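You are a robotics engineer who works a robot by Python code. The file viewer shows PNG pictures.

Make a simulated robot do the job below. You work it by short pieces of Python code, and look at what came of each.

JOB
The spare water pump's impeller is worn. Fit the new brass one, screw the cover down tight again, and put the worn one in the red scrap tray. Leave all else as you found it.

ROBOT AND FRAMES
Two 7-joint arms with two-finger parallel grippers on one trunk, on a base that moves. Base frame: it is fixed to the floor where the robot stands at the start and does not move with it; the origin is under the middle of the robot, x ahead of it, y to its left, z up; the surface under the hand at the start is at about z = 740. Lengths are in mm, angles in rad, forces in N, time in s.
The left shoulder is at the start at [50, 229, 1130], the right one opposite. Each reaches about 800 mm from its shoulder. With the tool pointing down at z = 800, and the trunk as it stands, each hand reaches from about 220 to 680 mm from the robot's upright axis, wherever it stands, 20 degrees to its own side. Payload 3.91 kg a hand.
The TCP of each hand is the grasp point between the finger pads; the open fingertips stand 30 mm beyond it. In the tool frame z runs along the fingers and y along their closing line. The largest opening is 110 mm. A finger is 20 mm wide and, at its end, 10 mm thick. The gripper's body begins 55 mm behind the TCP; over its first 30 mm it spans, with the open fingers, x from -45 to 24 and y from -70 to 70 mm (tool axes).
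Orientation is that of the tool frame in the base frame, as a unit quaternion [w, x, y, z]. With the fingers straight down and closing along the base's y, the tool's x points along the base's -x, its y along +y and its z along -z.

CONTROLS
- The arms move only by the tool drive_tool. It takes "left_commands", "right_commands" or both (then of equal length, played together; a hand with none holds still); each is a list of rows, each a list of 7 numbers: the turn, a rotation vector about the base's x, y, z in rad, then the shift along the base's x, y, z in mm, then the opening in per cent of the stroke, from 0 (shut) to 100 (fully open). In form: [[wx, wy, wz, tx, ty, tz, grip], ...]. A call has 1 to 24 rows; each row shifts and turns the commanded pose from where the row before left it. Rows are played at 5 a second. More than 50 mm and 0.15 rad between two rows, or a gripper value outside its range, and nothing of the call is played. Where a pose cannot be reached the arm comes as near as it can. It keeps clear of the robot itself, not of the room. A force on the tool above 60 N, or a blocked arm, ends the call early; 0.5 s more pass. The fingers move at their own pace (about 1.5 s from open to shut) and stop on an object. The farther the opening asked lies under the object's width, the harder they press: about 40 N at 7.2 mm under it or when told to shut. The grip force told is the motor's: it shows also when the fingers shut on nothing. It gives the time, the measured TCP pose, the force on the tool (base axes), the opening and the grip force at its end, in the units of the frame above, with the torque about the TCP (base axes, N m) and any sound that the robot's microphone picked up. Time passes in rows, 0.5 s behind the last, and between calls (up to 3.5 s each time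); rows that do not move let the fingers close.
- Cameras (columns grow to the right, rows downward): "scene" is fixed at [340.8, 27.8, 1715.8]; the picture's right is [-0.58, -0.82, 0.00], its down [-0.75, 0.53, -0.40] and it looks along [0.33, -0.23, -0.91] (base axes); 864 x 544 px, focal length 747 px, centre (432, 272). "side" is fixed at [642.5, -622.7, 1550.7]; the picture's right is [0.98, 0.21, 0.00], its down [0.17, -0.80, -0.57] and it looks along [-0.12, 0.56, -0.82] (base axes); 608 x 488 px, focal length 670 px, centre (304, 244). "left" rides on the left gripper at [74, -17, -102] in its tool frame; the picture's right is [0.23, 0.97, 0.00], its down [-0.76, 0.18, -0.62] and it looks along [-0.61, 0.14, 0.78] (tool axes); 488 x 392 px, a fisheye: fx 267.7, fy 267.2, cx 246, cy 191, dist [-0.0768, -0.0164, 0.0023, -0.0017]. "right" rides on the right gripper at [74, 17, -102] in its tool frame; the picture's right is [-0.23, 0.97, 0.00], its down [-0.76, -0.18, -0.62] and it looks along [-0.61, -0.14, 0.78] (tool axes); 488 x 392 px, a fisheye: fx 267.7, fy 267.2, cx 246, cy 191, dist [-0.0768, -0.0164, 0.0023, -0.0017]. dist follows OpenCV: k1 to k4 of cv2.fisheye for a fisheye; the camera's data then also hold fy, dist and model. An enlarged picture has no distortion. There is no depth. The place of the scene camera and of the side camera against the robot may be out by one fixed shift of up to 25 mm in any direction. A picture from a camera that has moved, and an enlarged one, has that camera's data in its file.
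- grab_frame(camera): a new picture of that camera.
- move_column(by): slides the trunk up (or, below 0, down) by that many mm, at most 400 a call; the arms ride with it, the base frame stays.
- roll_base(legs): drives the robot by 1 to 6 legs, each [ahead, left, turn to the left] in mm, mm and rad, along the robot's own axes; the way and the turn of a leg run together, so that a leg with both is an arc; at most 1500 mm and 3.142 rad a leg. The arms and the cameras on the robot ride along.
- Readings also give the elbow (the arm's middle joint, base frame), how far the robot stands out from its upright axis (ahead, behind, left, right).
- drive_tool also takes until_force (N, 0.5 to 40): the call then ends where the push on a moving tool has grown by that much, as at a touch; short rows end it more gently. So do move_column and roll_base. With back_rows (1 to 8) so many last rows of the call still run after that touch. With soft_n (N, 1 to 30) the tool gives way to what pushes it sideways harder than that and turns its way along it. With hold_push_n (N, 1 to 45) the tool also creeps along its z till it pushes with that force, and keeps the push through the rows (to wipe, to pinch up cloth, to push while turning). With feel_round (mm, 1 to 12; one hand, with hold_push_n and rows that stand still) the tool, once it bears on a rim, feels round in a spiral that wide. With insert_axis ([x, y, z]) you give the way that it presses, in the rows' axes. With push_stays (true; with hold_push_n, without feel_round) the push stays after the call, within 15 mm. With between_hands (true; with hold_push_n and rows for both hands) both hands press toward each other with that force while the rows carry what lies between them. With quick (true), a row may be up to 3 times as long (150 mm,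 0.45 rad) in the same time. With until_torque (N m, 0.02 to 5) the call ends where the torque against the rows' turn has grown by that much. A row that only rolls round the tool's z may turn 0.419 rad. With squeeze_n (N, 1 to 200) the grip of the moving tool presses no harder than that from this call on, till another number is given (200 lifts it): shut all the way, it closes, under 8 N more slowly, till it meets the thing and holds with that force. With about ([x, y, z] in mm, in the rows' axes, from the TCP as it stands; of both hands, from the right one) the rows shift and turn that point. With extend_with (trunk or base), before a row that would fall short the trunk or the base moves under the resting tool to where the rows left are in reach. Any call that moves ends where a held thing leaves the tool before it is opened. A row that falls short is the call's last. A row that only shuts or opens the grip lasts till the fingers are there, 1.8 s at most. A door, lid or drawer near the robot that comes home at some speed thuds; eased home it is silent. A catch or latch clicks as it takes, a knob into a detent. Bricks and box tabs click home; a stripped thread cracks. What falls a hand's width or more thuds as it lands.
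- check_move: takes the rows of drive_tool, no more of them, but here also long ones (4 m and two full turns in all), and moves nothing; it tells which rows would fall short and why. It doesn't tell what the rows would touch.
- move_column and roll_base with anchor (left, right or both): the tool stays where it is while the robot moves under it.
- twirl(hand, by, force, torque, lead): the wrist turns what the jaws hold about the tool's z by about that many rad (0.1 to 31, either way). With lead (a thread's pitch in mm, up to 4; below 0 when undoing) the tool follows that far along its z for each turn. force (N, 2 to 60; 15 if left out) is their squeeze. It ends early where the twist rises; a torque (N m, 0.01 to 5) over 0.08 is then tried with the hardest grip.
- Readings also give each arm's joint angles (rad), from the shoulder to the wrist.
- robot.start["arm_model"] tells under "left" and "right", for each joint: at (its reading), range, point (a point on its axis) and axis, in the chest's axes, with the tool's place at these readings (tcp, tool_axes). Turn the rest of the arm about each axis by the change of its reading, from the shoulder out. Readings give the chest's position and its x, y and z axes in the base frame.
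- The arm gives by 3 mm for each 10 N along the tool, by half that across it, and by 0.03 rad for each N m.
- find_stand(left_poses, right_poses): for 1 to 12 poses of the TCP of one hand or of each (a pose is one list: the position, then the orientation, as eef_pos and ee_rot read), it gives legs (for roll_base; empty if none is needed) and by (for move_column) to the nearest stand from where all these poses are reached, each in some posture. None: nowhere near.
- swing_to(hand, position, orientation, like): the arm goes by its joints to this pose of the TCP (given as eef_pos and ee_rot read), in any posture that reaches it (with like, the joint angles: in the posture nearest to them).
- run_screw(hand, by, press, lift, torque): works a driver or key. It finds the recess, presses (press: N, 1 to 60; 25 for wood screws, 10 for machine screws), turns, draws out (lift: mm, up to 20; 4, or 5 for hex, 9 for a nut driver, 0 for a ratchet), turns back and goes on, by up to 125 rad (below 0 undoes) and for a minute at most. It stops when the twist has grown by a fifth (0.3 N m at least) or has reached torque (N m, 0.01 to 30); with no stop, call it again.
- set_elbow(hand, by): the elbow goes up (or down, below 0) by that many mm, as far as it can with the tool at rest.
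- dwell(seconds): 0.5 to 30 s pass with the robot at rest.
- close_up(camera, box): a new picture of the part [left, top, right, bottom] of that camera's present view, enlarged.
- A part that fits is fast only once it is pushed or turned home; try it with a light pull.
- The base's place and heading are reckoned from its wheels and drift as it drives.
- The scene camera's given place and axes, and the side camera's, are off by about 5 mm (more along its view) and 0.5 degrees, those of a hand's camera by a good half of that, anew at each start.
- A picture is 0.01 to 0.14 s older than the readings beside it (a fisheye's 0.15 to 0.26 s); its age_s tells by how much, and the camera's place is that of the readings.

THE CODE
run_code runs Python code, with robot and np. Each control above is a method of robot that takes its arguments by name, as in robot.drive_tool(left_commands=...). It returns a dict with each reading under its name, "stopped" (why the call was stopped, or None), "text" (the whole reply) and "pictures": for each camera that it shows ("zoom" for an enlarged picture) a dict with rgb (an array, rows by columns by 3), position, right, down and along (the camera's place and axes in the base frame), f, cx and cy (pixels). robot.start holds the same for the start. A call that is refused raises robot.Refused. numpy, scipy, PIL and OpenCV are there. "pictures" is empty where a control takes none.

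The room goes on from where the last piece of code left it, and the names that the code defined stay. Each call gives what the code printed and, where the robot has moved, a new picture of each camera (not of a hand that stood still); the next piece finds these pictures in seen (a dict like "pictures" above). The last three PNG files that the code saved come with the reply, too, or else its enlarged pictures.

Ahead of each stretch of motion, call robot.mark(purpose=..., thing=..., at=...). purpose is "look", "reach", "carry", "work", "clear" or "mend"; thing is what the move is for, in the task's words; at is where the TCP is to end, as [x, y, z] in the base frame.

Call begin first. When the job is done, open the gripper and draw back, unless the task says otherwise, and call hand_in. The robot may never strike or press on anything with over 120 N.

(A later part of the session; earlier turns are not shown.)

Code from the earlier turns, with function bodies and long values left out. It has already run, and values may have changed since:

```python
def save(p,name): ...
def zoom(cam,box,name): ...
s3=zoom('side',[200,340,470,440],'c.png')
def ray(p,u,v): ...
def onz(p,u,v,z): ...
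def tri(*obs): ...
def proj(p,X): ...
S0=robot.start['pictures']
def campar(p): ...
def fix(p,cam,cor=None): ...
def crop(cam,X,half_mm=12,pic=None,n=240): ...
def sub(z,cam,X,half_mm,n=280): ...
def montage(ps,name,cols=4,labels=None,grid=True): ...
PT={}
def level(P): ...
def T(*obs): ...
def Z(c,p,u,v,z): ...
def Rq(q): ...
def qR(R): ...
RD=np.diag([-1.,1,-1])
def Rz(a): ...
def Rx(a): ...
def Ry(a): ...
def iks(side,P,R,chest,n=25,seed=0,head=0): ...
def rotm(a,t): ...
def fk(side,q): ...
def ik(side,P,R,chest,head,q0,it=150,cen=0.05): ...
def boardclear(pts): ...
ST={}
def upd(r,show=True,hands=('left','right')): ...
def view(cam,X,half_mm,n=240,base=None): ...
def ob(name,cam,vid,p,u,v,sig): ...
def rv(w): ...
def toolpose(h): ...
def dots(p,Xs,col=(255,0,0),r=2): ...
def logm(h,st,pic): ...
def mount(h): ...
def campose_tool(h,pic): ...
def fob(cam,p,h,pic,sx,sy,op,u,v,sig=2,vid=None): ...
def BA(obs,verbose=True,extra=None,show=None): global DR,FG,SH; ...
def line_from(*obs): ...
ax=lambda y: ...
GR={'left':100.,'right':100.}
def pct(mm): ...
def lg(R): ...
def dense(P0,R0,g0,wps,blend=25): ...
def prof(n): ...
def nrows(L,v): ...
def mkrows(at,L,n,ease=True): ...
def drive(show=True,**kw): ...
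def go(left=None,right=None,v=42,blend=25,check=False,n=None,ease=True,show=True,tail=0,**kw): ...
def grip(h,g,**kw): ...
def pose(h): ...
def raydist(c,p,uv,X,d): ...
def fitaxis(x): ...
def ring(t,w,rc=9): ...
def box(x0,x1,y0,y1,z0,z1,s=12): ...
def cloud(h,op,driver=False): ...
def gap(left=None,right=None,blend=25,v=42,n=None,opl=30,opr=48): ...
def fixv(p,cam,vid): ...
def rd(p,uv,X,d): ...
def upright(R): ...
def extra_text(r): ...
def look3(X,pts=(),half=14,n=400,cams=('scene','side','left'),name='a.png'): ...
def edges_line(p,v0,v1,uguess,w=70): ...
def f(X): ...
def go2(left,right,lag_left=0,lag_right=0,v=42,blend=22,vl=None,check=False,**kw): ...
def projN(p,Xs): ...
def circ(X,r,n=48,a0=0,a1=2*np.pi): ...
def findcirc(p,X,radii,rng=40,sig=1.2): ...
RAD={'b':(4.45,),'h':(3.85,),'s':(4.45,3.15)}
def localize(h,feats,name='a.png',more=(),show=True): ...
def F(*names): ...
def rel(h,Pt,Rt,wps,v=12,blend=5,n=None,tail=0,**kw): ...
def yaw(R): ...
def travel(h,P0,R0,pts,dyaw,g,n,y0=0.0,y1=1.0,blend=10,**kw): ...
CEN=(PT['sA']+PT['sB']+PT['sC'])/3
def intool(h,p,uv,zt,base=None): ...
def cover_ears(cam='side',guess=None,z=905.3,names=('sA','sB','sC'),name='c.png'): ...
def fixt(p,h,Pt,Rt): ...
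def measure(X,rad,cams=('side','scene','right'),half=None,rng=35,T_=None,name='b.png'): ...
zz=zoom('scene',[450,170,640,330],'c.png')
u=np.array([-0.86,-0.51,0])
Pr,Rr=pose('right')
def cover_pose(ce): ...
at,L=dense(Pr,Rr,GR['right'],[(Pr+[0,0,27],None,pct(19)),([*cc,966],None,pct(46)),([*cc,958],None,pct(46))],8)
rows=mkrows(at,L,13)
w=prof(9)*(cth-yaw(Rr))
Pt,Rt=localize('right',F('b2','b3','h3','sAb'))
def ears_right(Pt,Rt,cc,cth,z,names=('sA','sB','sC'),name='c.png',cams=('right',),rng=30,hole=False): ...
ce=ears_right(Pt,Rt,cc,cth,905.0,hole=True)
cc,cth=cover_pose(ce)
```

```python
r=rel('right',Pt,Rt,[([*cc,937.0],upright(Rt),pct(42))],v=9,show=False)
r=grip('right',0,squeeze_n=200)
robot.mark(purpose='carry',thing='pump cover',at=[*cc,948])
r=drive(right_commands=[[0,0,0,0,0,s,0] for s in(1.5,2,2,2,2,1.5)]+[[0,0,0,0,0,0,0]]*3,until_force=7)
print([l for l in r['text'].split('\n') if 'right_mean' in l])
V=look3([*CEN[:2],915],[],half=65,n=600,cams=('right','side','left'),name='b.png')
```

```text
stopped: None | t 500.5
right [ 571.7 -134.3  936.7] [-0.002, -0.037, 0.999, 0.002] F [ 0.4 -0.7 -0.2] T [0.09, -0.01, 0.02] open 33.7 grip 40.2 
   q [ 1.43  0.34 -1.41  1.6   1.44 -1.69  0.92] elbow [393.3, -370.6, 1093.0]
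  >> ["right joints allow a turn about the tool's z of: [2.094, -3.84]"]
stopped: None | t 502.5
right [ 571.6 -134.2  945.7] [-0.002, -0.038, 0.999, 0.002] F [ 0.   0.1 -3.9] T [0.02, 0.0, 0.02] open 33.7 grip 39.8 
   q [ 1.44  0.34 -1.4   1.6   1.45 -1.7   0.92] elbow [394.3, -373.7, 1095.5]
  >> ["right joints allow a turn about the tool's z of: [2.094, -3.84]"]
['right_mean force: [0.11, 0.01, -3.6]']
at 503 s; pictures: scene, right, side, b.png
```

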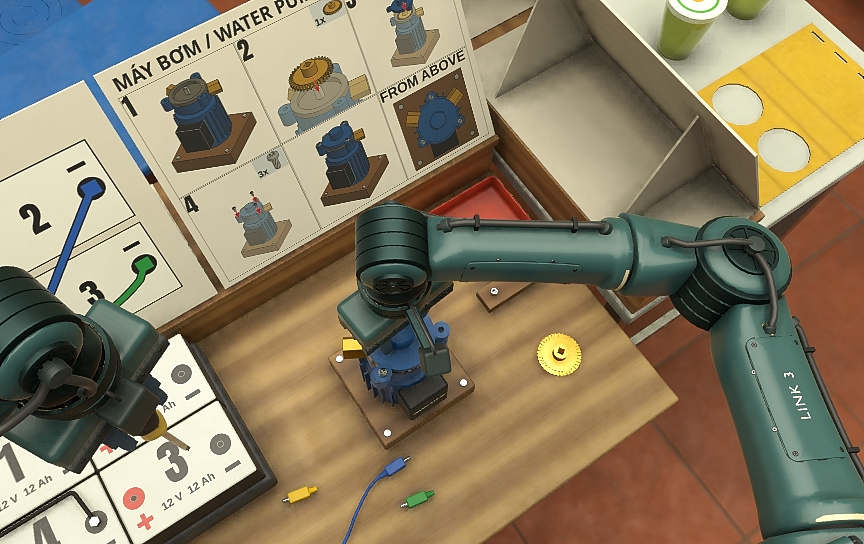

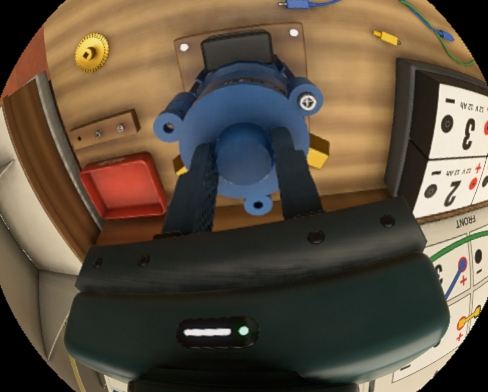

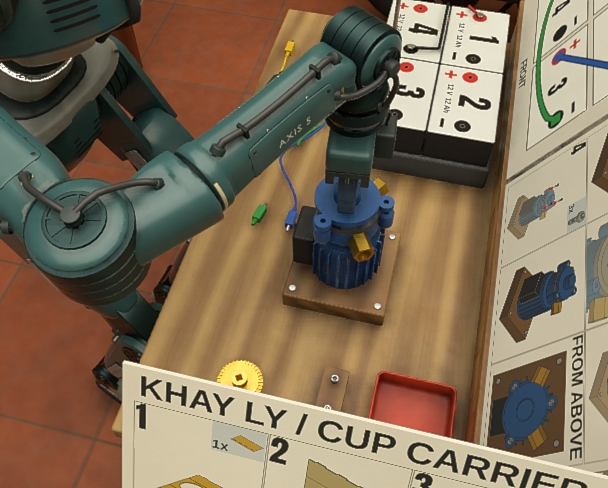

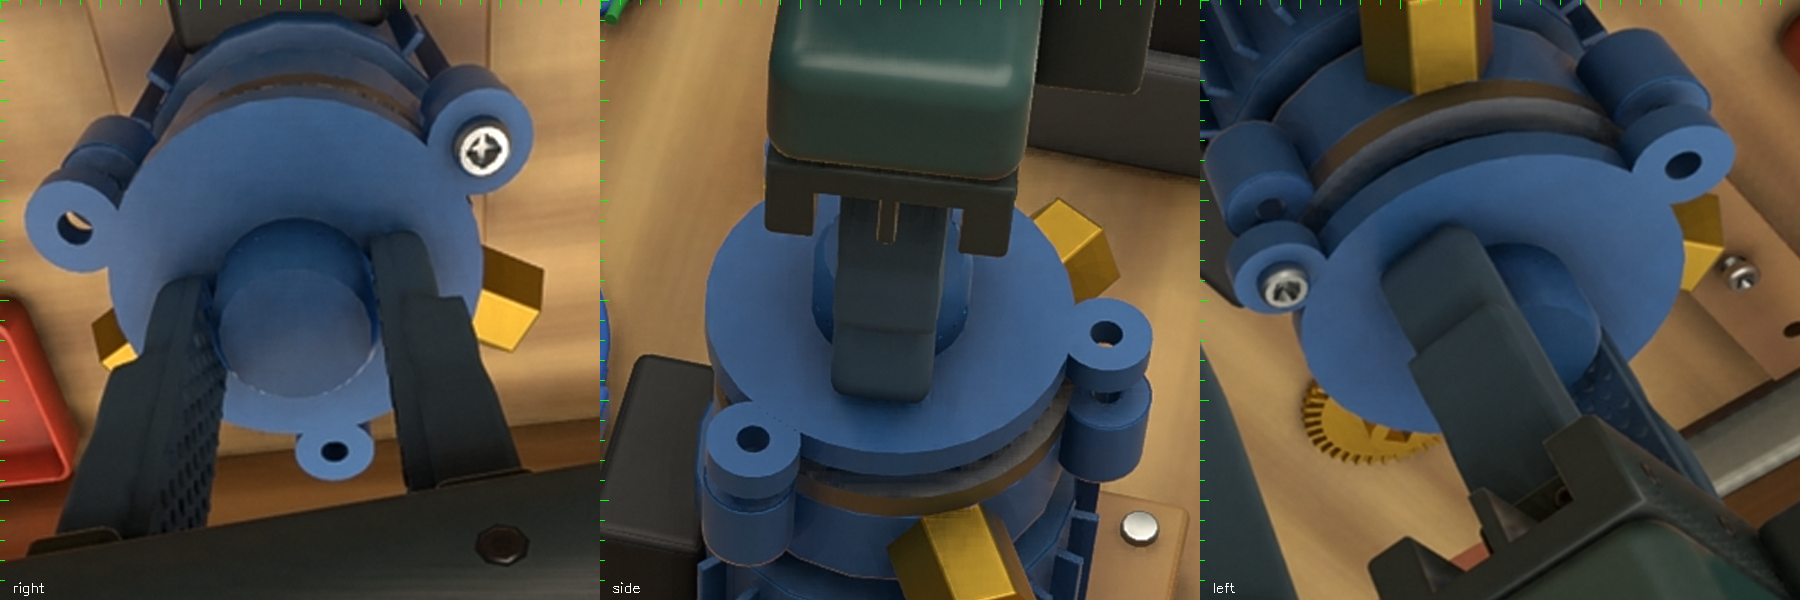

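```python
COVP=np.array([428,-225.])
robot.mark(purpose='carry',thing='pump cover',at=[*COVP,780])
Pr,Rr=pose('right')
w=[(Pr+[0,0,30],None,0),([445,-215,965],RD,0),([*COVP,860],RD,0),([*COVP,790],RD,0)]
go(right=w,check=True)
r=go(right=w,blend=30,v=28)
if r['stopped'] is None and r['right_opening']>30:
    r=drive(right_commands=[[0,0,0,0,0,-1.6,0]]*11,until_force=4.5)
```

```text
11 rows: every row is in reach
stopped: None | t 505.9
right [ 429.  -224.1  790.9] [0.002, -0.001, 1.0, 0.0] F [-0.1 -0.7 -3.1] T [0.02, 0.01, -0.01] open 33.7 grip 40.5 
   q [ 1.08  0.82 -1.55  2.11  1.1  -1.45  1.06] elbow [266.7, -473.7, 1029.0]
  >> ["right joints allow a turn about the tool's z of: [2.443, -4.189]"]
stopped: stopped in row 10 (right hand): the force on the tool changed by as much as was asked; the commanded pose now lies on the row's line, as far along as the tool got | t 508.5
right [ 427.4 -224.5  778.7] [0.001, -0.001, 1.0, 0.0] F [-0.4  0.  -2.1] T [0.03, 0.06, 0.0] open 33.7 grip 39.9 
   q [ 1.06  0.82 -1.56  2.09  1.08 -1.43  1.06] elbow [264.3, -475.1, 1020.7]
  >> ["right joints allow a turn about the tool's z of: [2.443, -4.189]", "stopped in row 10 (right hand): the force on the tool changed by as much as was asked; the commanded pose now lies on the row's line, as far along as the tool got"]
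at 508 s; pictures: scene, right, side
```

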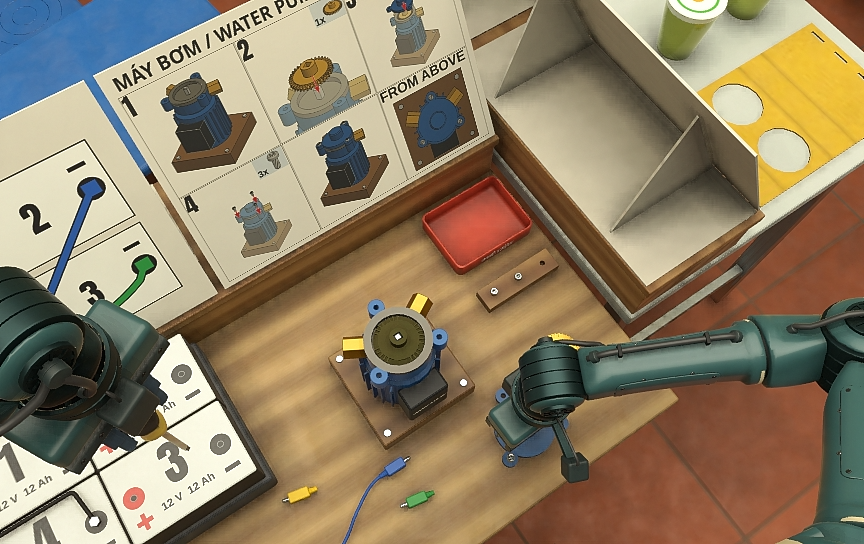

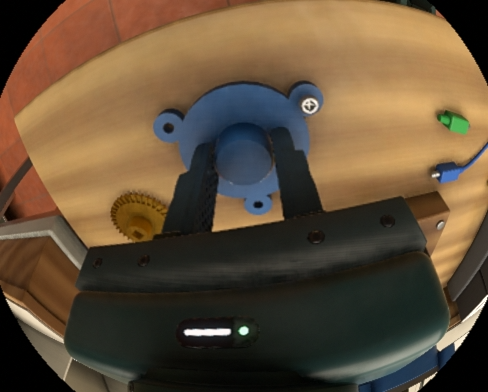

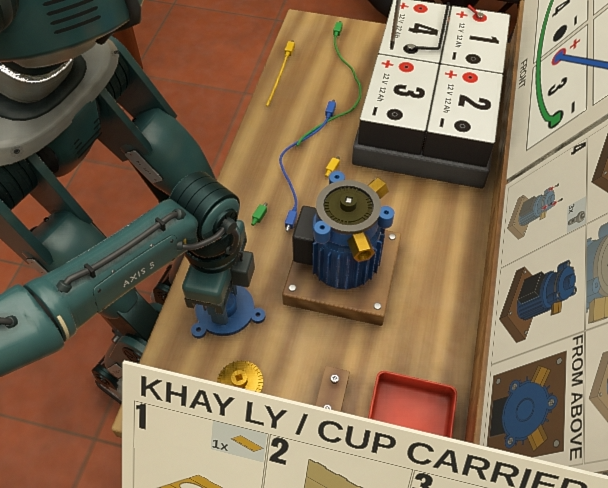

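```python
robot.mark(purpose='clear',thing='pump cover',at=[428,-225,830])
r=grip('right',pct(43))
def fresh(c): return robot.grab_frame(camera=c)['pictures'][c]
Xc=np.array([*CEN[:2],905.])
W={c:view(c,Xc,58,n=600,base=fresh(c)) for c in('scene','side','left')}
montage(list(W.values()),'a.png',cols=3)
W2={c:view(c,Xc+[0,0,3],15,n=600,base=fresh(c)) for c in('scene','side','left')}
montage([dots(p,[Xc+[0,0,k] for k in(0,5,10)],r=1) for p in W2.values()],'b.png',cols=3)
```

```text
stopped: None | t 509.0
right [ 427.6 -224.5  778.8] [0.001, -0.001, 1.0, 0.0] F [0.2 0.3 0. ] T [-0.01, -0.01, -0.04] open 42.5 grip 0.1 
   q [ 1.06  0.82 -1.56  2.09  1.08 -1.43  1.05] elbow [264.3, -475.1, 1020.7]
  >> ["right joints allow a turn about the tool's z of: [2.443, -4.189]"]
at 509 s; pictures: scene, right, side, a.png, b.png
```

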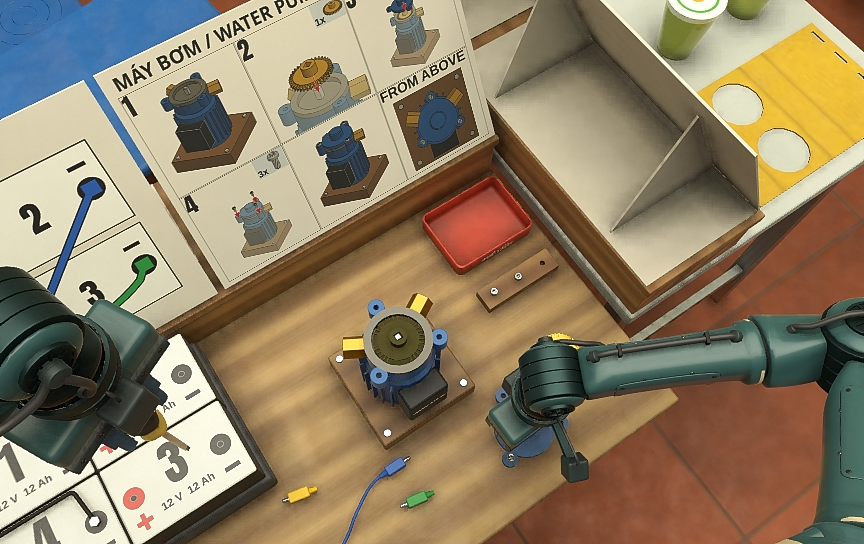

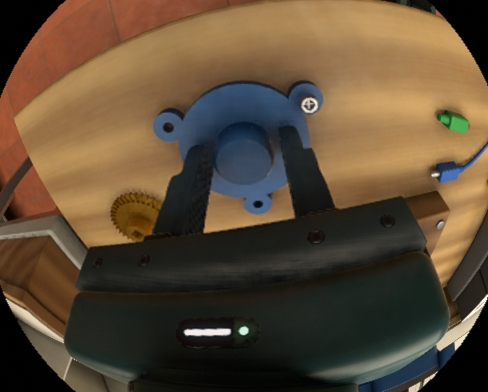

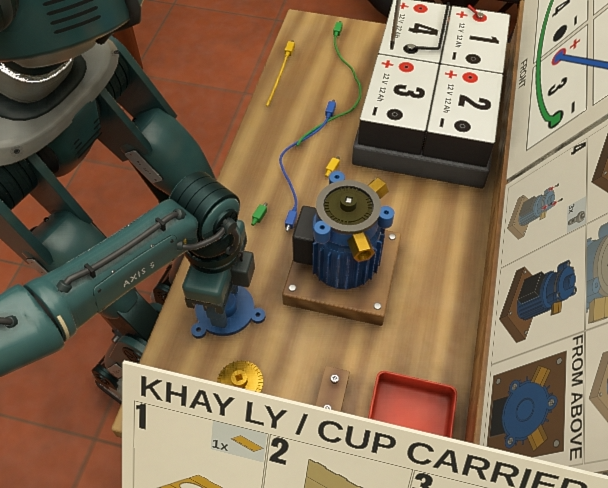

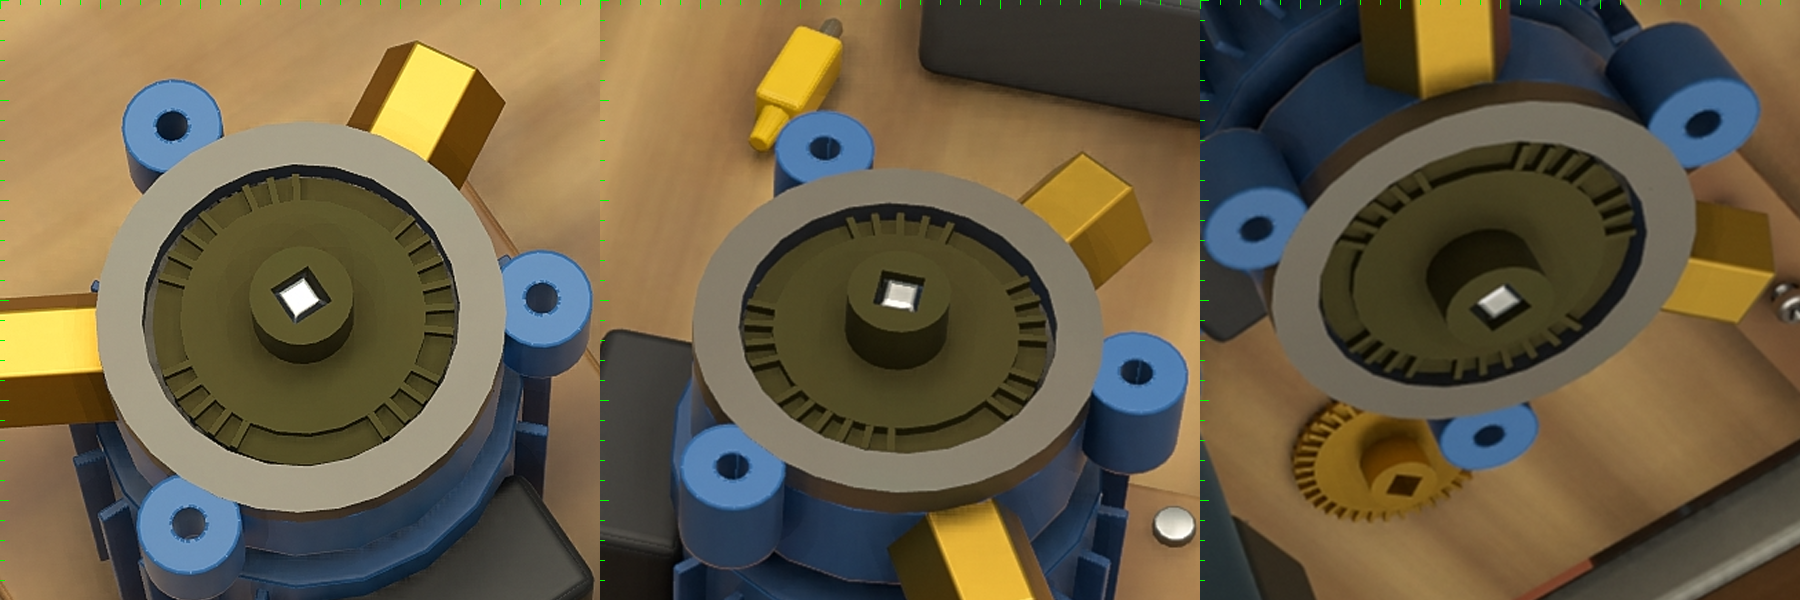

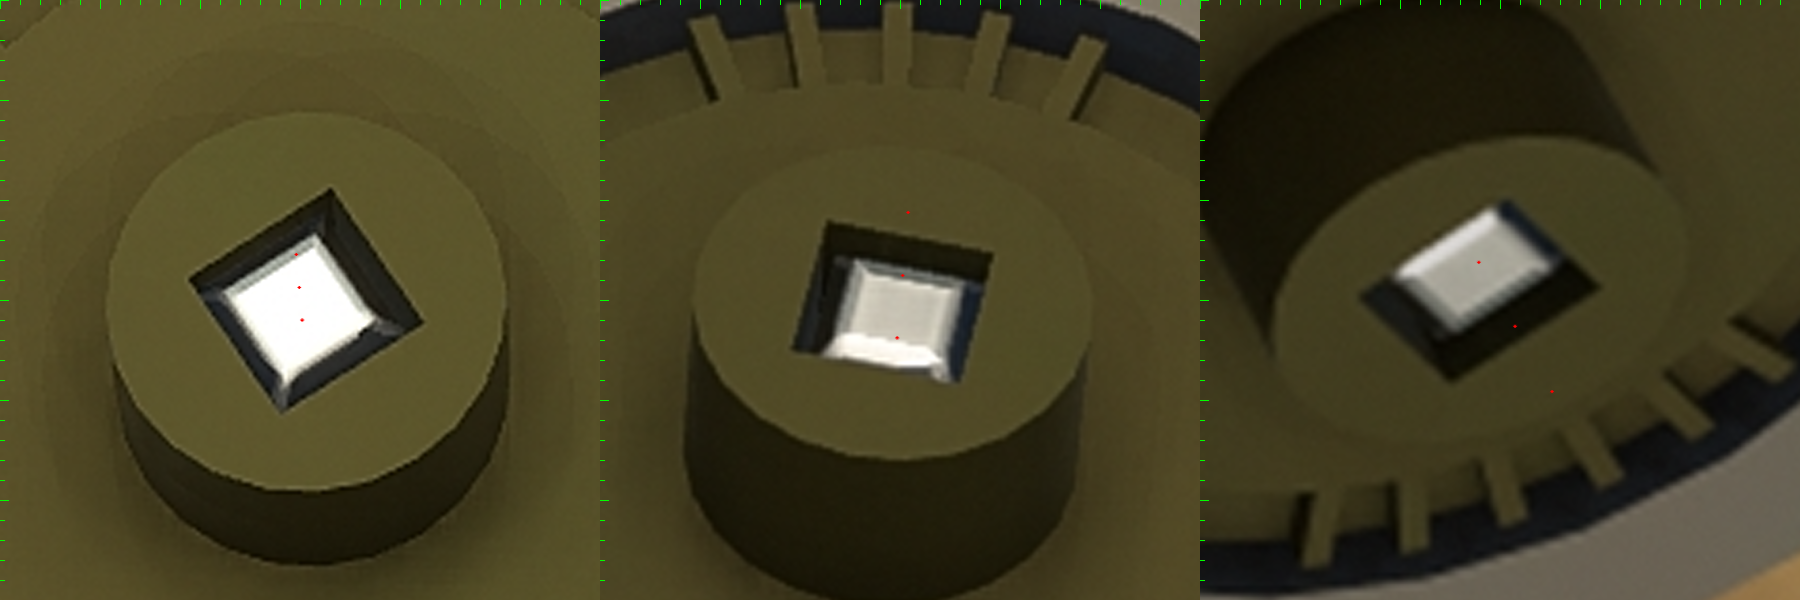

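```python
def sqang(C):
    C=np.array(C)[:,:2]; a=[np.arctan2(*(C[(i+1)%4]-C[i])[::-1]) for i in range(4)]
    return np.degrees(np.angle(np.mean(np.exp(4j*np.array(a))))/4),np.mean([np.linalg.norm(C[(i+1)%4]-C[i]) for i in range(4)]),C.mean(0)
sc=[(331,187),(424,323),(282,414),(188,279)]; sd=[(360,383),(191,350),(227,220),(394,254)]
CW=[T(('scene',W2['scene'],*a),('side',W2['side'],*b)) for a,b in zip(sc,sd)]; print(CW)
print('worn bore',sqang([c[0] for c in CW])); HUBZ=np.mean([c[0][2] for c in CW]); print(HUBZ)
print('scene only',sqang([Z('scene',W2['scene'],*a,HUBZ) for a in sc]))
sc=[(316,236),(375,321),(287,380),(228,294)]; sd=[(341,348),(239,333),(254,268),(360,283)]
CS=[T(('scene',W2['scene'],*a),('side',W2['side'],*b)) for a,b in zip(sc,sd)]; print('shaft top',sqang([c[0] for c in CS]),[c[0][2] for c in CS])
allims=[]
for n in('sA','sB','sC'):
    o,ims=measure(np.array([*PT[n][:2],897.5]),(3.0,9.7),('scene','side'),half=14); allims+=ims; X,e=tri(*o); PT['m'+n[1]]=X; print(n,X,X-PT[n],e)
o,ims=measure(np.array([*CEN[:2],897.5]),(40.,31.),('scene','side'),half=48,rng=15); allims+=ims; print('ring',tri(*o))
montage(allims,'a.png')
print('tray',[Z('scene',S0['scene'],*uv,765) for uv in[(424,214),(493,176),(531,222),(459,270)]])
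print(T(('scene',S0['scene'],426,213),('side',s3,570,264)),T(('scene',S0['scene'],459,266),('side',s3,404,229)))
```

```text
[(array([ 577.76, -137.41,  908.15]), array([0.06, 0.06])), (array([ 569.16, -137.14,  908.12]), array([0.06, 0.06])), (array([ 569.37, -128.62,  908.15]), array([0.01, 0.01])), (array([ 577.94, -128.84,  908.  ]), array([0.04, 0.04]))]
worn bore (np.float64(-1.4527977018278426), np.float64(8.567374640433062), array([ 573.56, -133.  ]))
908.1047954027048
scene only (np.float64(-1.228160836534745), np.float64(8.563604986771601), array([ 573.6 , -132.99]))
shaft top (np.float64(-1.2659536411140877), np.float64(5.211976949106597), array([ 573.74, -132.71])) [np.float64(907.9074518123692), np.float64(907.5509806612765), np.float64(906.5916490194783), np.float64(906.9282149467032)]
sA [ 621.06 -133.83  896.84] [  0.2    0.13 -12.05] [0.06 0.06]
sB [ 549.1  -172.78  896.88] [ -0.08   0.1  -12.06] [0.03 0.03]
sC [551.55 -91.26 897.01] [  0.08   0.2  -11.94] [0.2 0.2]
ring (array([ 573.85, -132.74,  897.12]), array([0.08, 0.08]))
tray [array([ 746.99, -291.81,  765.  ]), array([ 740.25, -410.93,  765.  ]), array([ 648.63, -409.05,  765.  ]), array([ 647.51, -280.73,  765.  ])]
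(array([ 738.93, -290.75,  779.73]), array([1.27, 1.27])) (array([ 649.53, -284.15,  767.7 ]), array([2.02, 2.02]))
at 509 s; pictures: a.png
```

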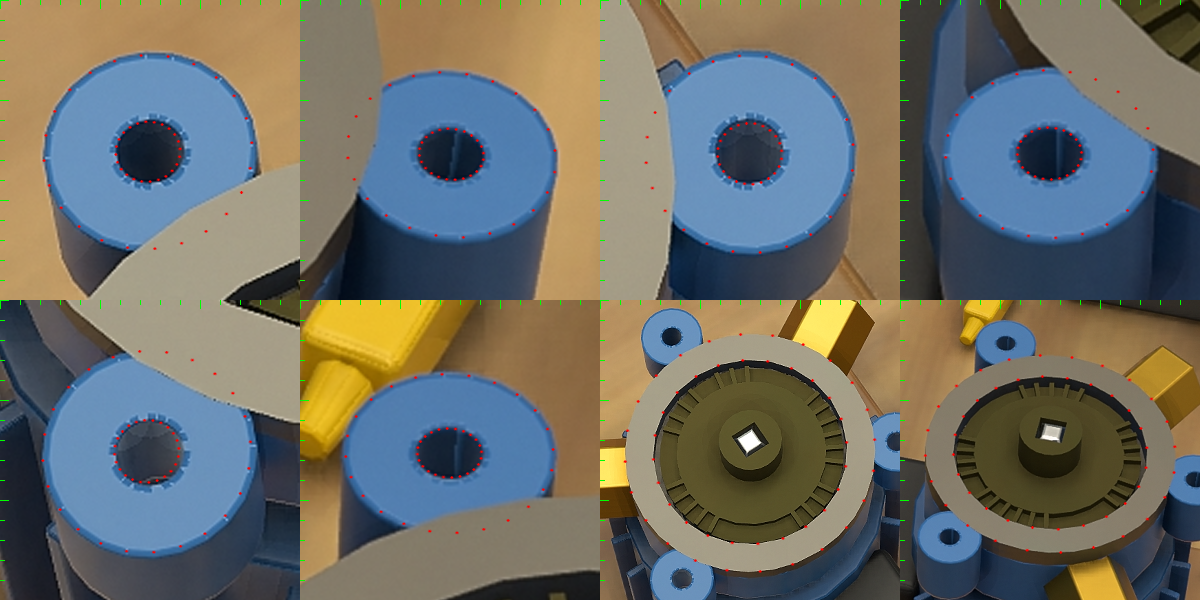

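```python
t1=view('scene',[700,-345,760],85,n=700,base=fresh('scene')); t2=view('side',[700,-330,760],85,n=700,base=fresh('side'))
G=[[x,y,z] for x in(650,740) for y in(-285,-405) for z in(768,)]+list(circ([690,-330,742],30,16))+[[775,y,740] for y in(-260,-300,-340,-380)]
montage([dots(t1,G),dots(t2,G)],'a.png',cols=2)
Pr,Rr=pose('right')
for tilt in(0,0.12):
    D=dense(Pr,Rr,40,[([440,-215,950],RD),([574,-133,945],RD),([574,-133,929],RD),([574,-133,965],RD),([690,-330,900],Ry(-tilt)@RD),([690,-330,780],Ry(-tilt)@RD)],5)
    print(tilt,robot.check_move(right_commands=mkrows(*D,24,False))['text'])
print([Z('scene',zz,*uv,z) for uv,z in(((412,350),892),((487,305),892),((385,290),925))])
```

```text
0 every row is in reach
0.12 every row is in reach
[array([ 546.8 , -318.54,  892.  ]), array([ 545.04, -351.29,  892.  ]), array([ 560.95, -312.05,  925.  ])]
at 509 s; pictures: scene, side, a.png
```

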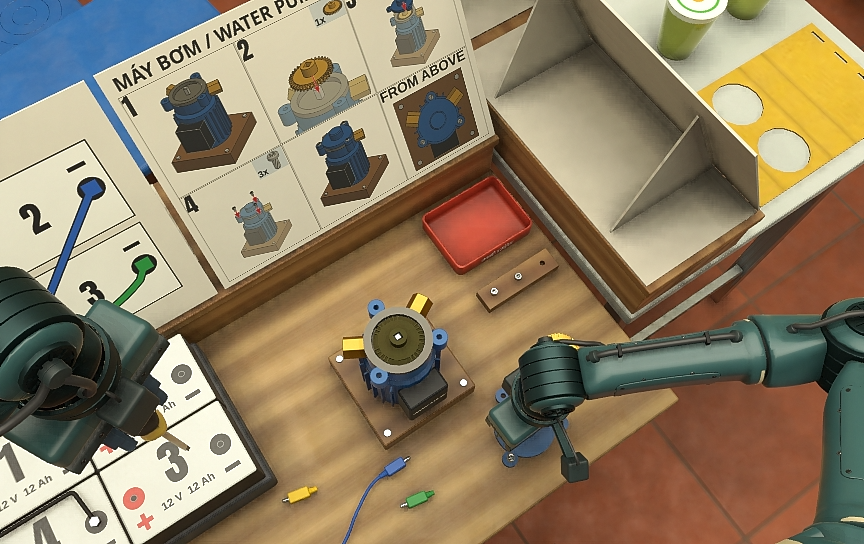

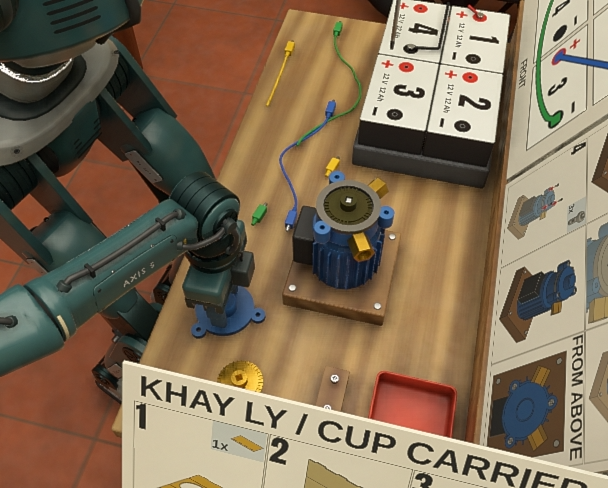

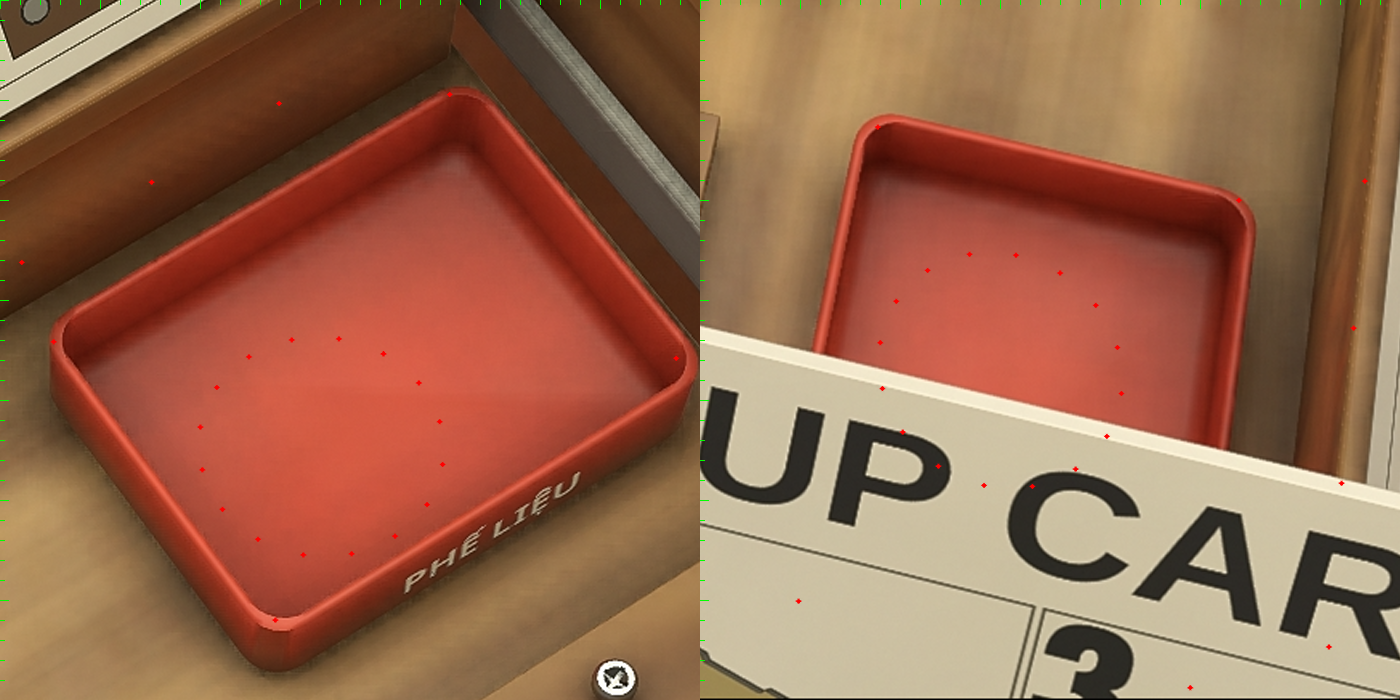

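```python
robot.mark(purpose='reach',thing='worn impeller',at=[573.6,-133,929])
RI=Rz(-0.025)@RD
w=[([428,-225,860],None,pct(43)),([465,-205,965],RI,pct(36)),([573.6,-135,968],RI,pct(32)),([573.6,-133,946],RI,pct(32))]
r=go(right=w,blend=35,v=42)
RAD['m']=(3.0,9.7)
Pt,Rt=localize('right',F('mA','mB','mC','b2','b3','h3'))
```

```text
stopped: None | t 511.6
right [ 573.  -133.1  948.4] [0.001, 0.012, 1.0, -0.002] F [-0.1  0.4 -0.2] T [-0.03, 0.01, -0.04] open 31.9 grip 0.1 
   q [ 1.43  0.33 -1.36  1.59  1.43 -1.74  1.02] elbow [393.7, -369.0, 1089.2]
  >> ["right joints allow a turn about the tool's z of: [1.92, -4.014]"]
true [ 574.21 -134.06  947.84] z [  -1.88   -8.54 -999.96] minus reading [ 1.   -0.74  0.05] rot [-4.34  3.78 -2.03] sd [0.3  0.14 0.28] 
 res mm [0.11, 0.06, 0.06, -0.38, -0.0, 0.31, -0.2, 0.01, -0.02, -0.01, 0.02, -0.02]
at 512 s; pictures: scene, right, side, a.png
```

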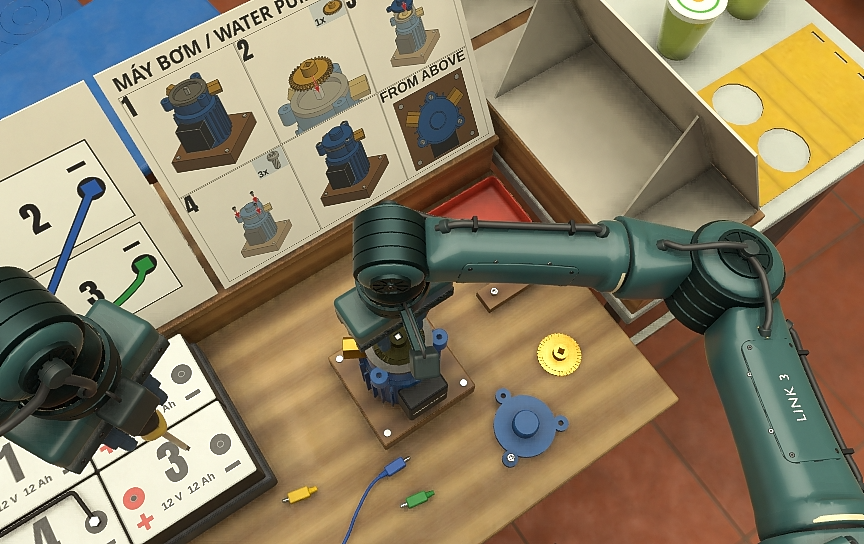

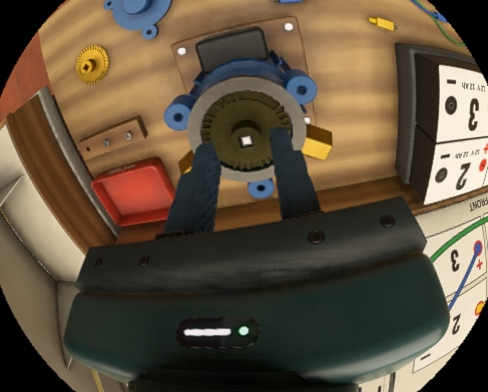

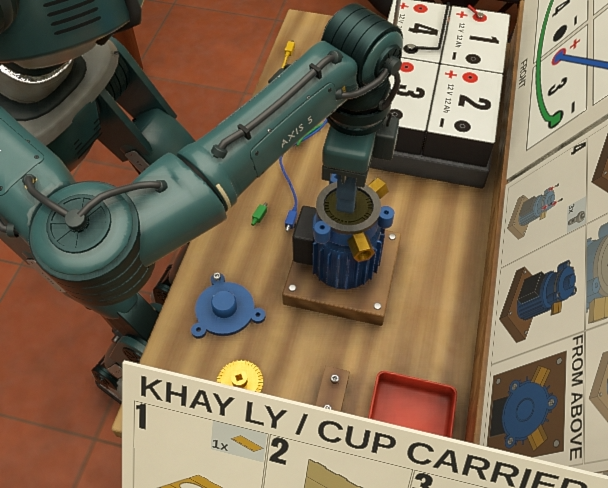

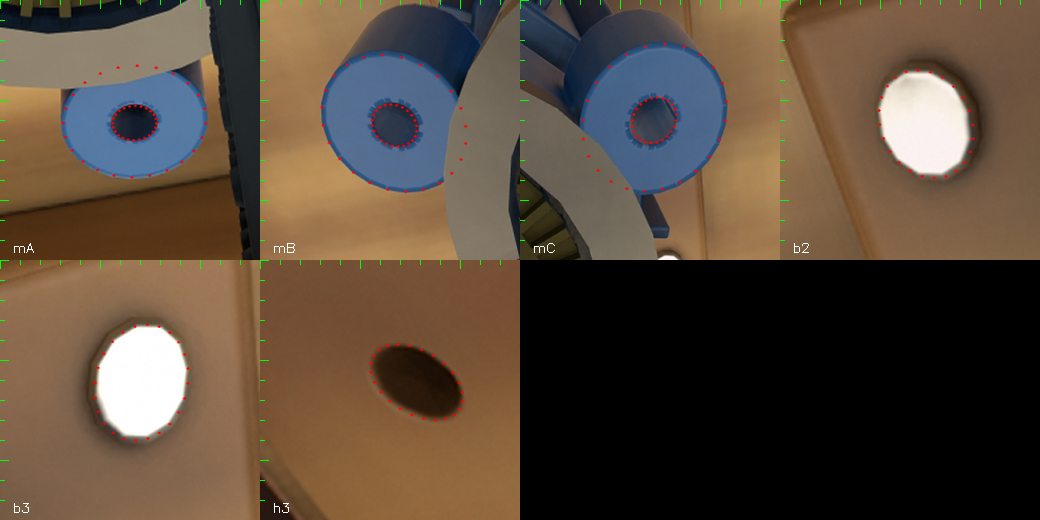

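```python
for k in 'ABC': PT['m'+k]=np.array([*((PT['m'+k]+PT['s'+k])/2)[:2],896.95])
RAD['m']=(3.0,10.0,9.5)
r=rel('right',Pt,Rt,[([573.7,-132.9,929.3],upright(Rt),pct(28))],v=9,show=False)
r=grip('right',0,squeeze_n=200)
robot.mark(purpose='work',thing='worn impeller',at=[573.7,-132.9,955])
r=drive(right_commands=[[0,0,0,0,0,s,0] for s in(1.5,2,2.5,3,3,3,3,3,3,2)],until_force=9)
V=look3([*CEN[:2],910],[],half=50,n=600,cams=('right','side','left'),name='b.png')
```

```text
stopped: None | t 513.3
right [ 574.  -134.6  927.9] [0.001, 0.012, 1.0, 0.003] F [-0.4  0.4  0.4] T [-0.03, -0.04, -0.02] open 19.0 grip 40.1 
   q [ 1.41  0.34 -1.4   1.59  1.42 -1.69  1.01] elbow [393.6, -374.0, 1084.4]
  >> ["right joints allow a turn about the tool's z of: [2.094, -4.014]"]
stopped: None | t 515.7
right [ 572.5 -132.1  953.7] [0.0, 0.012, 1.0, 0.003] F [ 0.1  0.4 -1.4] T [-0.01, -0.01, 0.01] open 19.0 grip 40.2 
   q [ 1.44  0.33 -1.36  1.59  1.46 -1.73  1.02] elbow [395.1, -370.3, 1100.0]
  >> ["right joints allow a turn about the tool's z of: [1.92, -4.014]"]
at 516 s; pictures: scene, right, side, b.png
```

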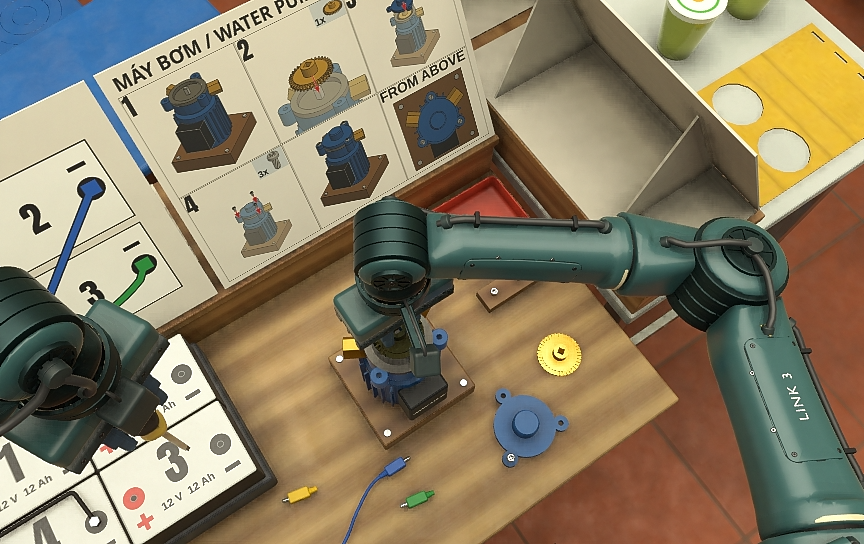

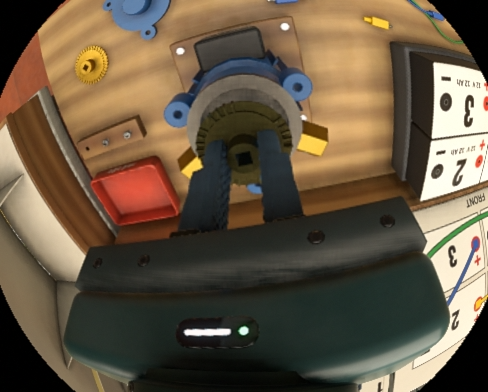

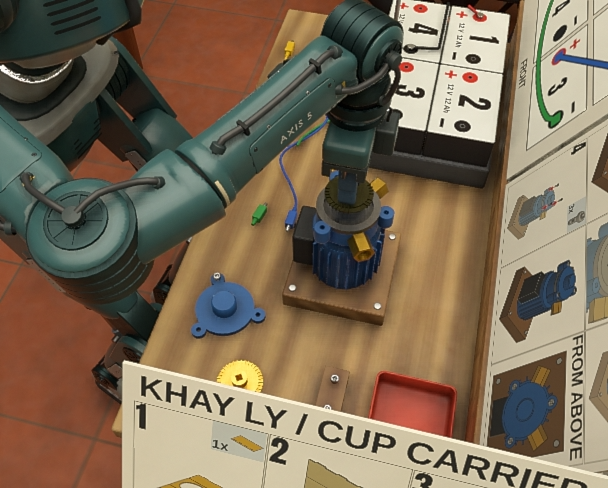

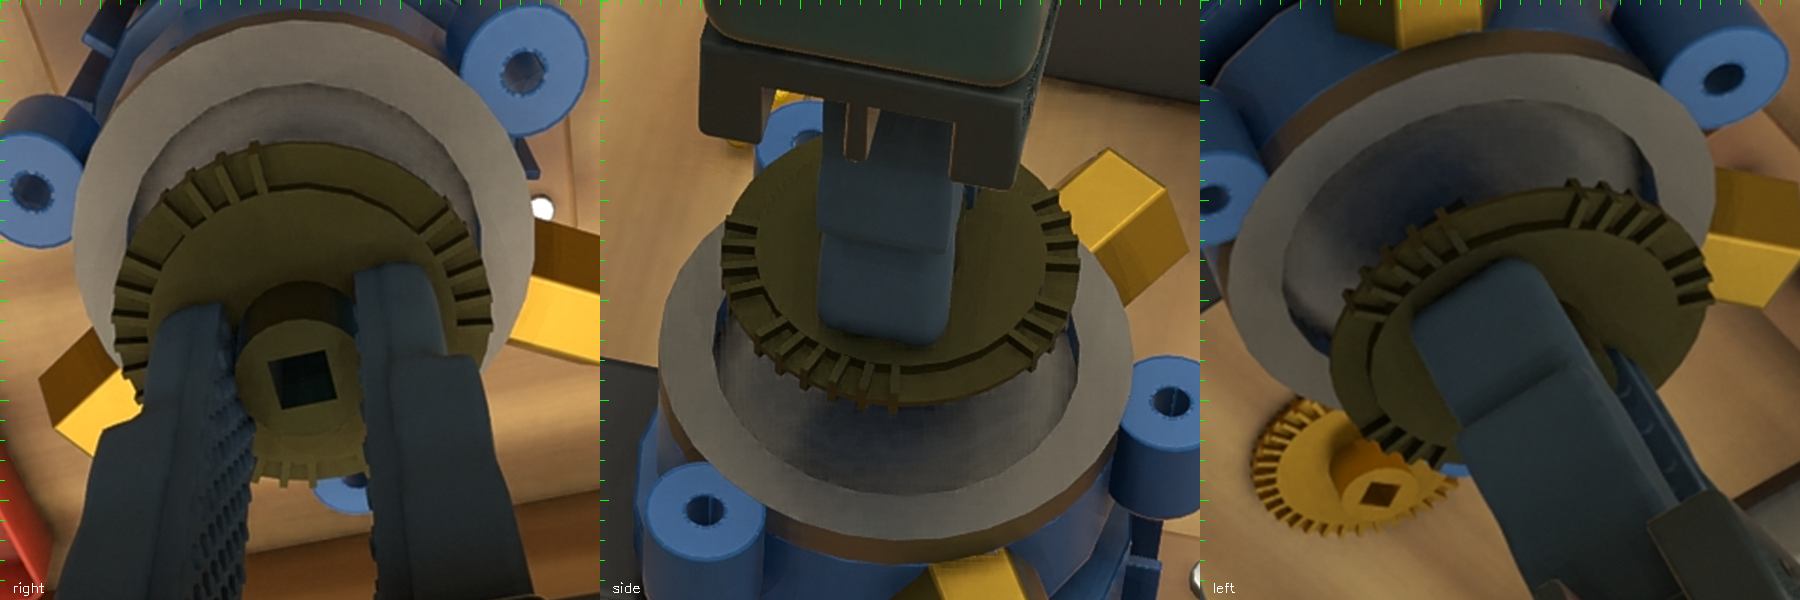

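```python
Pr,Rr=pose('right')
robot.mark(purpose='carry',thing='worn impeller',at=[692,-332,780])
RT=Ry(-0.04)@RD
w=[(Pr+[3,-5,12],None,0),([680,-315,945],RT,0),([691,-332,850],RT,0),([691,-332,791],RT,0)]
go(right=w,check=True)
r=go(right=w,blend=45,v=36)
if r['stopped'] is None and r['right_opening']>15:
    r=drive(right_commands=[[0,0,0,0,0,-2,0]]*9,until_force=3)
```

```text
11 rows: every row is in reach
stopped: None | t 518.8
right [ 691.  -331.2  791.5] [0.023, 0.001, 1.0, 0.002] F [-0.4 -0.7 -0.7] T [0.0, 0.0, 0.02] open 19.0 grip 40.1 
   q [ 1.24  0.29 -1.37  0.68  1.29 -1.35  0.15] elbow [388.8, -356.7, 1037.9]
  >> ["right joints allow a turn about the tool's z of: [2.793, -3.142]"]
stopped: stopped in row 6 (right hand): the force on the tool changed by as much as was asked; the commanded pose now lies on the row's line, as far along as the tool got | t 520.4
right [ 690.8 -331.4  782.2] [0.023, 0.002, 1.0, 0.003] F [0.8 0.6 1.1] T [0.01, -0.01, 0.0] open 19.0 grip 40.0 
   q [ 1.23  0.27 -1.37  0.65  1.28 -1.33  0.13] elbow [391.9, -350.9, 1035.5]
  >> ["right joints allow a turn about the tool's z of: [2.793, -3.142]", "stopped in row 6 (right hand): the force on the tool changed by as much as was asked; the commanded pose now lies on the row's line, as far along as the tool got"]
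at 520 s; pictures: scene, right, side
```

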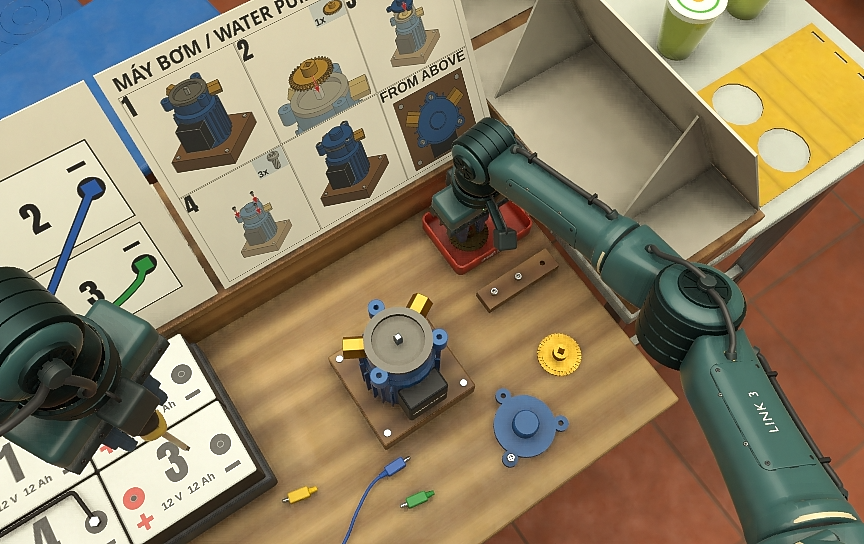

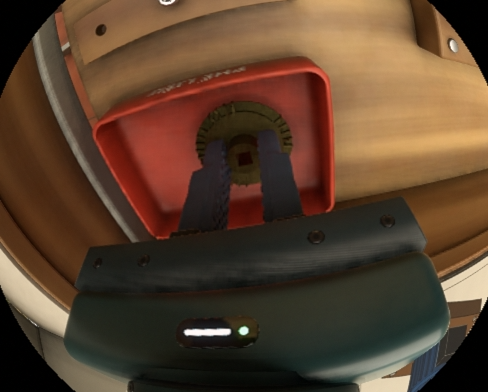

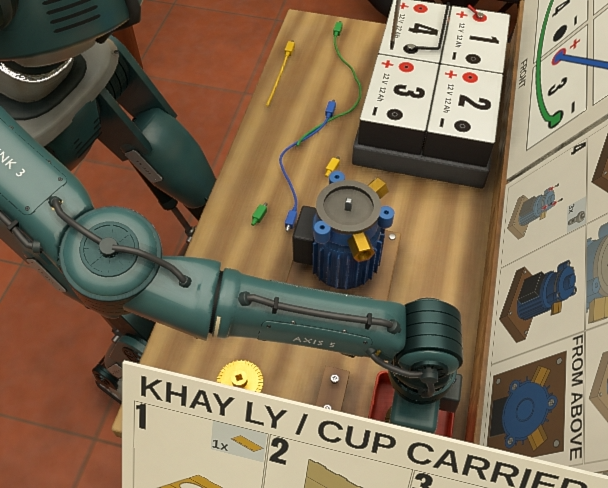

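```python
robot.mark(purpose='clear',thing='worn impeller',at=[690,-332,830])
r=grip('right',pct(31),show=False)
W2={c:view(c,np.array([*CEN[:2],901.]),13,n=500,base=fresh(c)) for c in('scene','side','left')}
montage([dots(p,[np.array([*CEN[:2],907.2])],r=1) for p in W2.values()],'a.png',cols=3)
W3={c:view(c,PT['imp'],13,n=500,base=fresh(c)) for c in('scene','side','left')}
montage([dots(p,[PT['imp']],r=1) for p in W3.values()],'b.png',cols=3)
```

```text
at 521 s; pictures: scene, right, side, a.png, b.png
```

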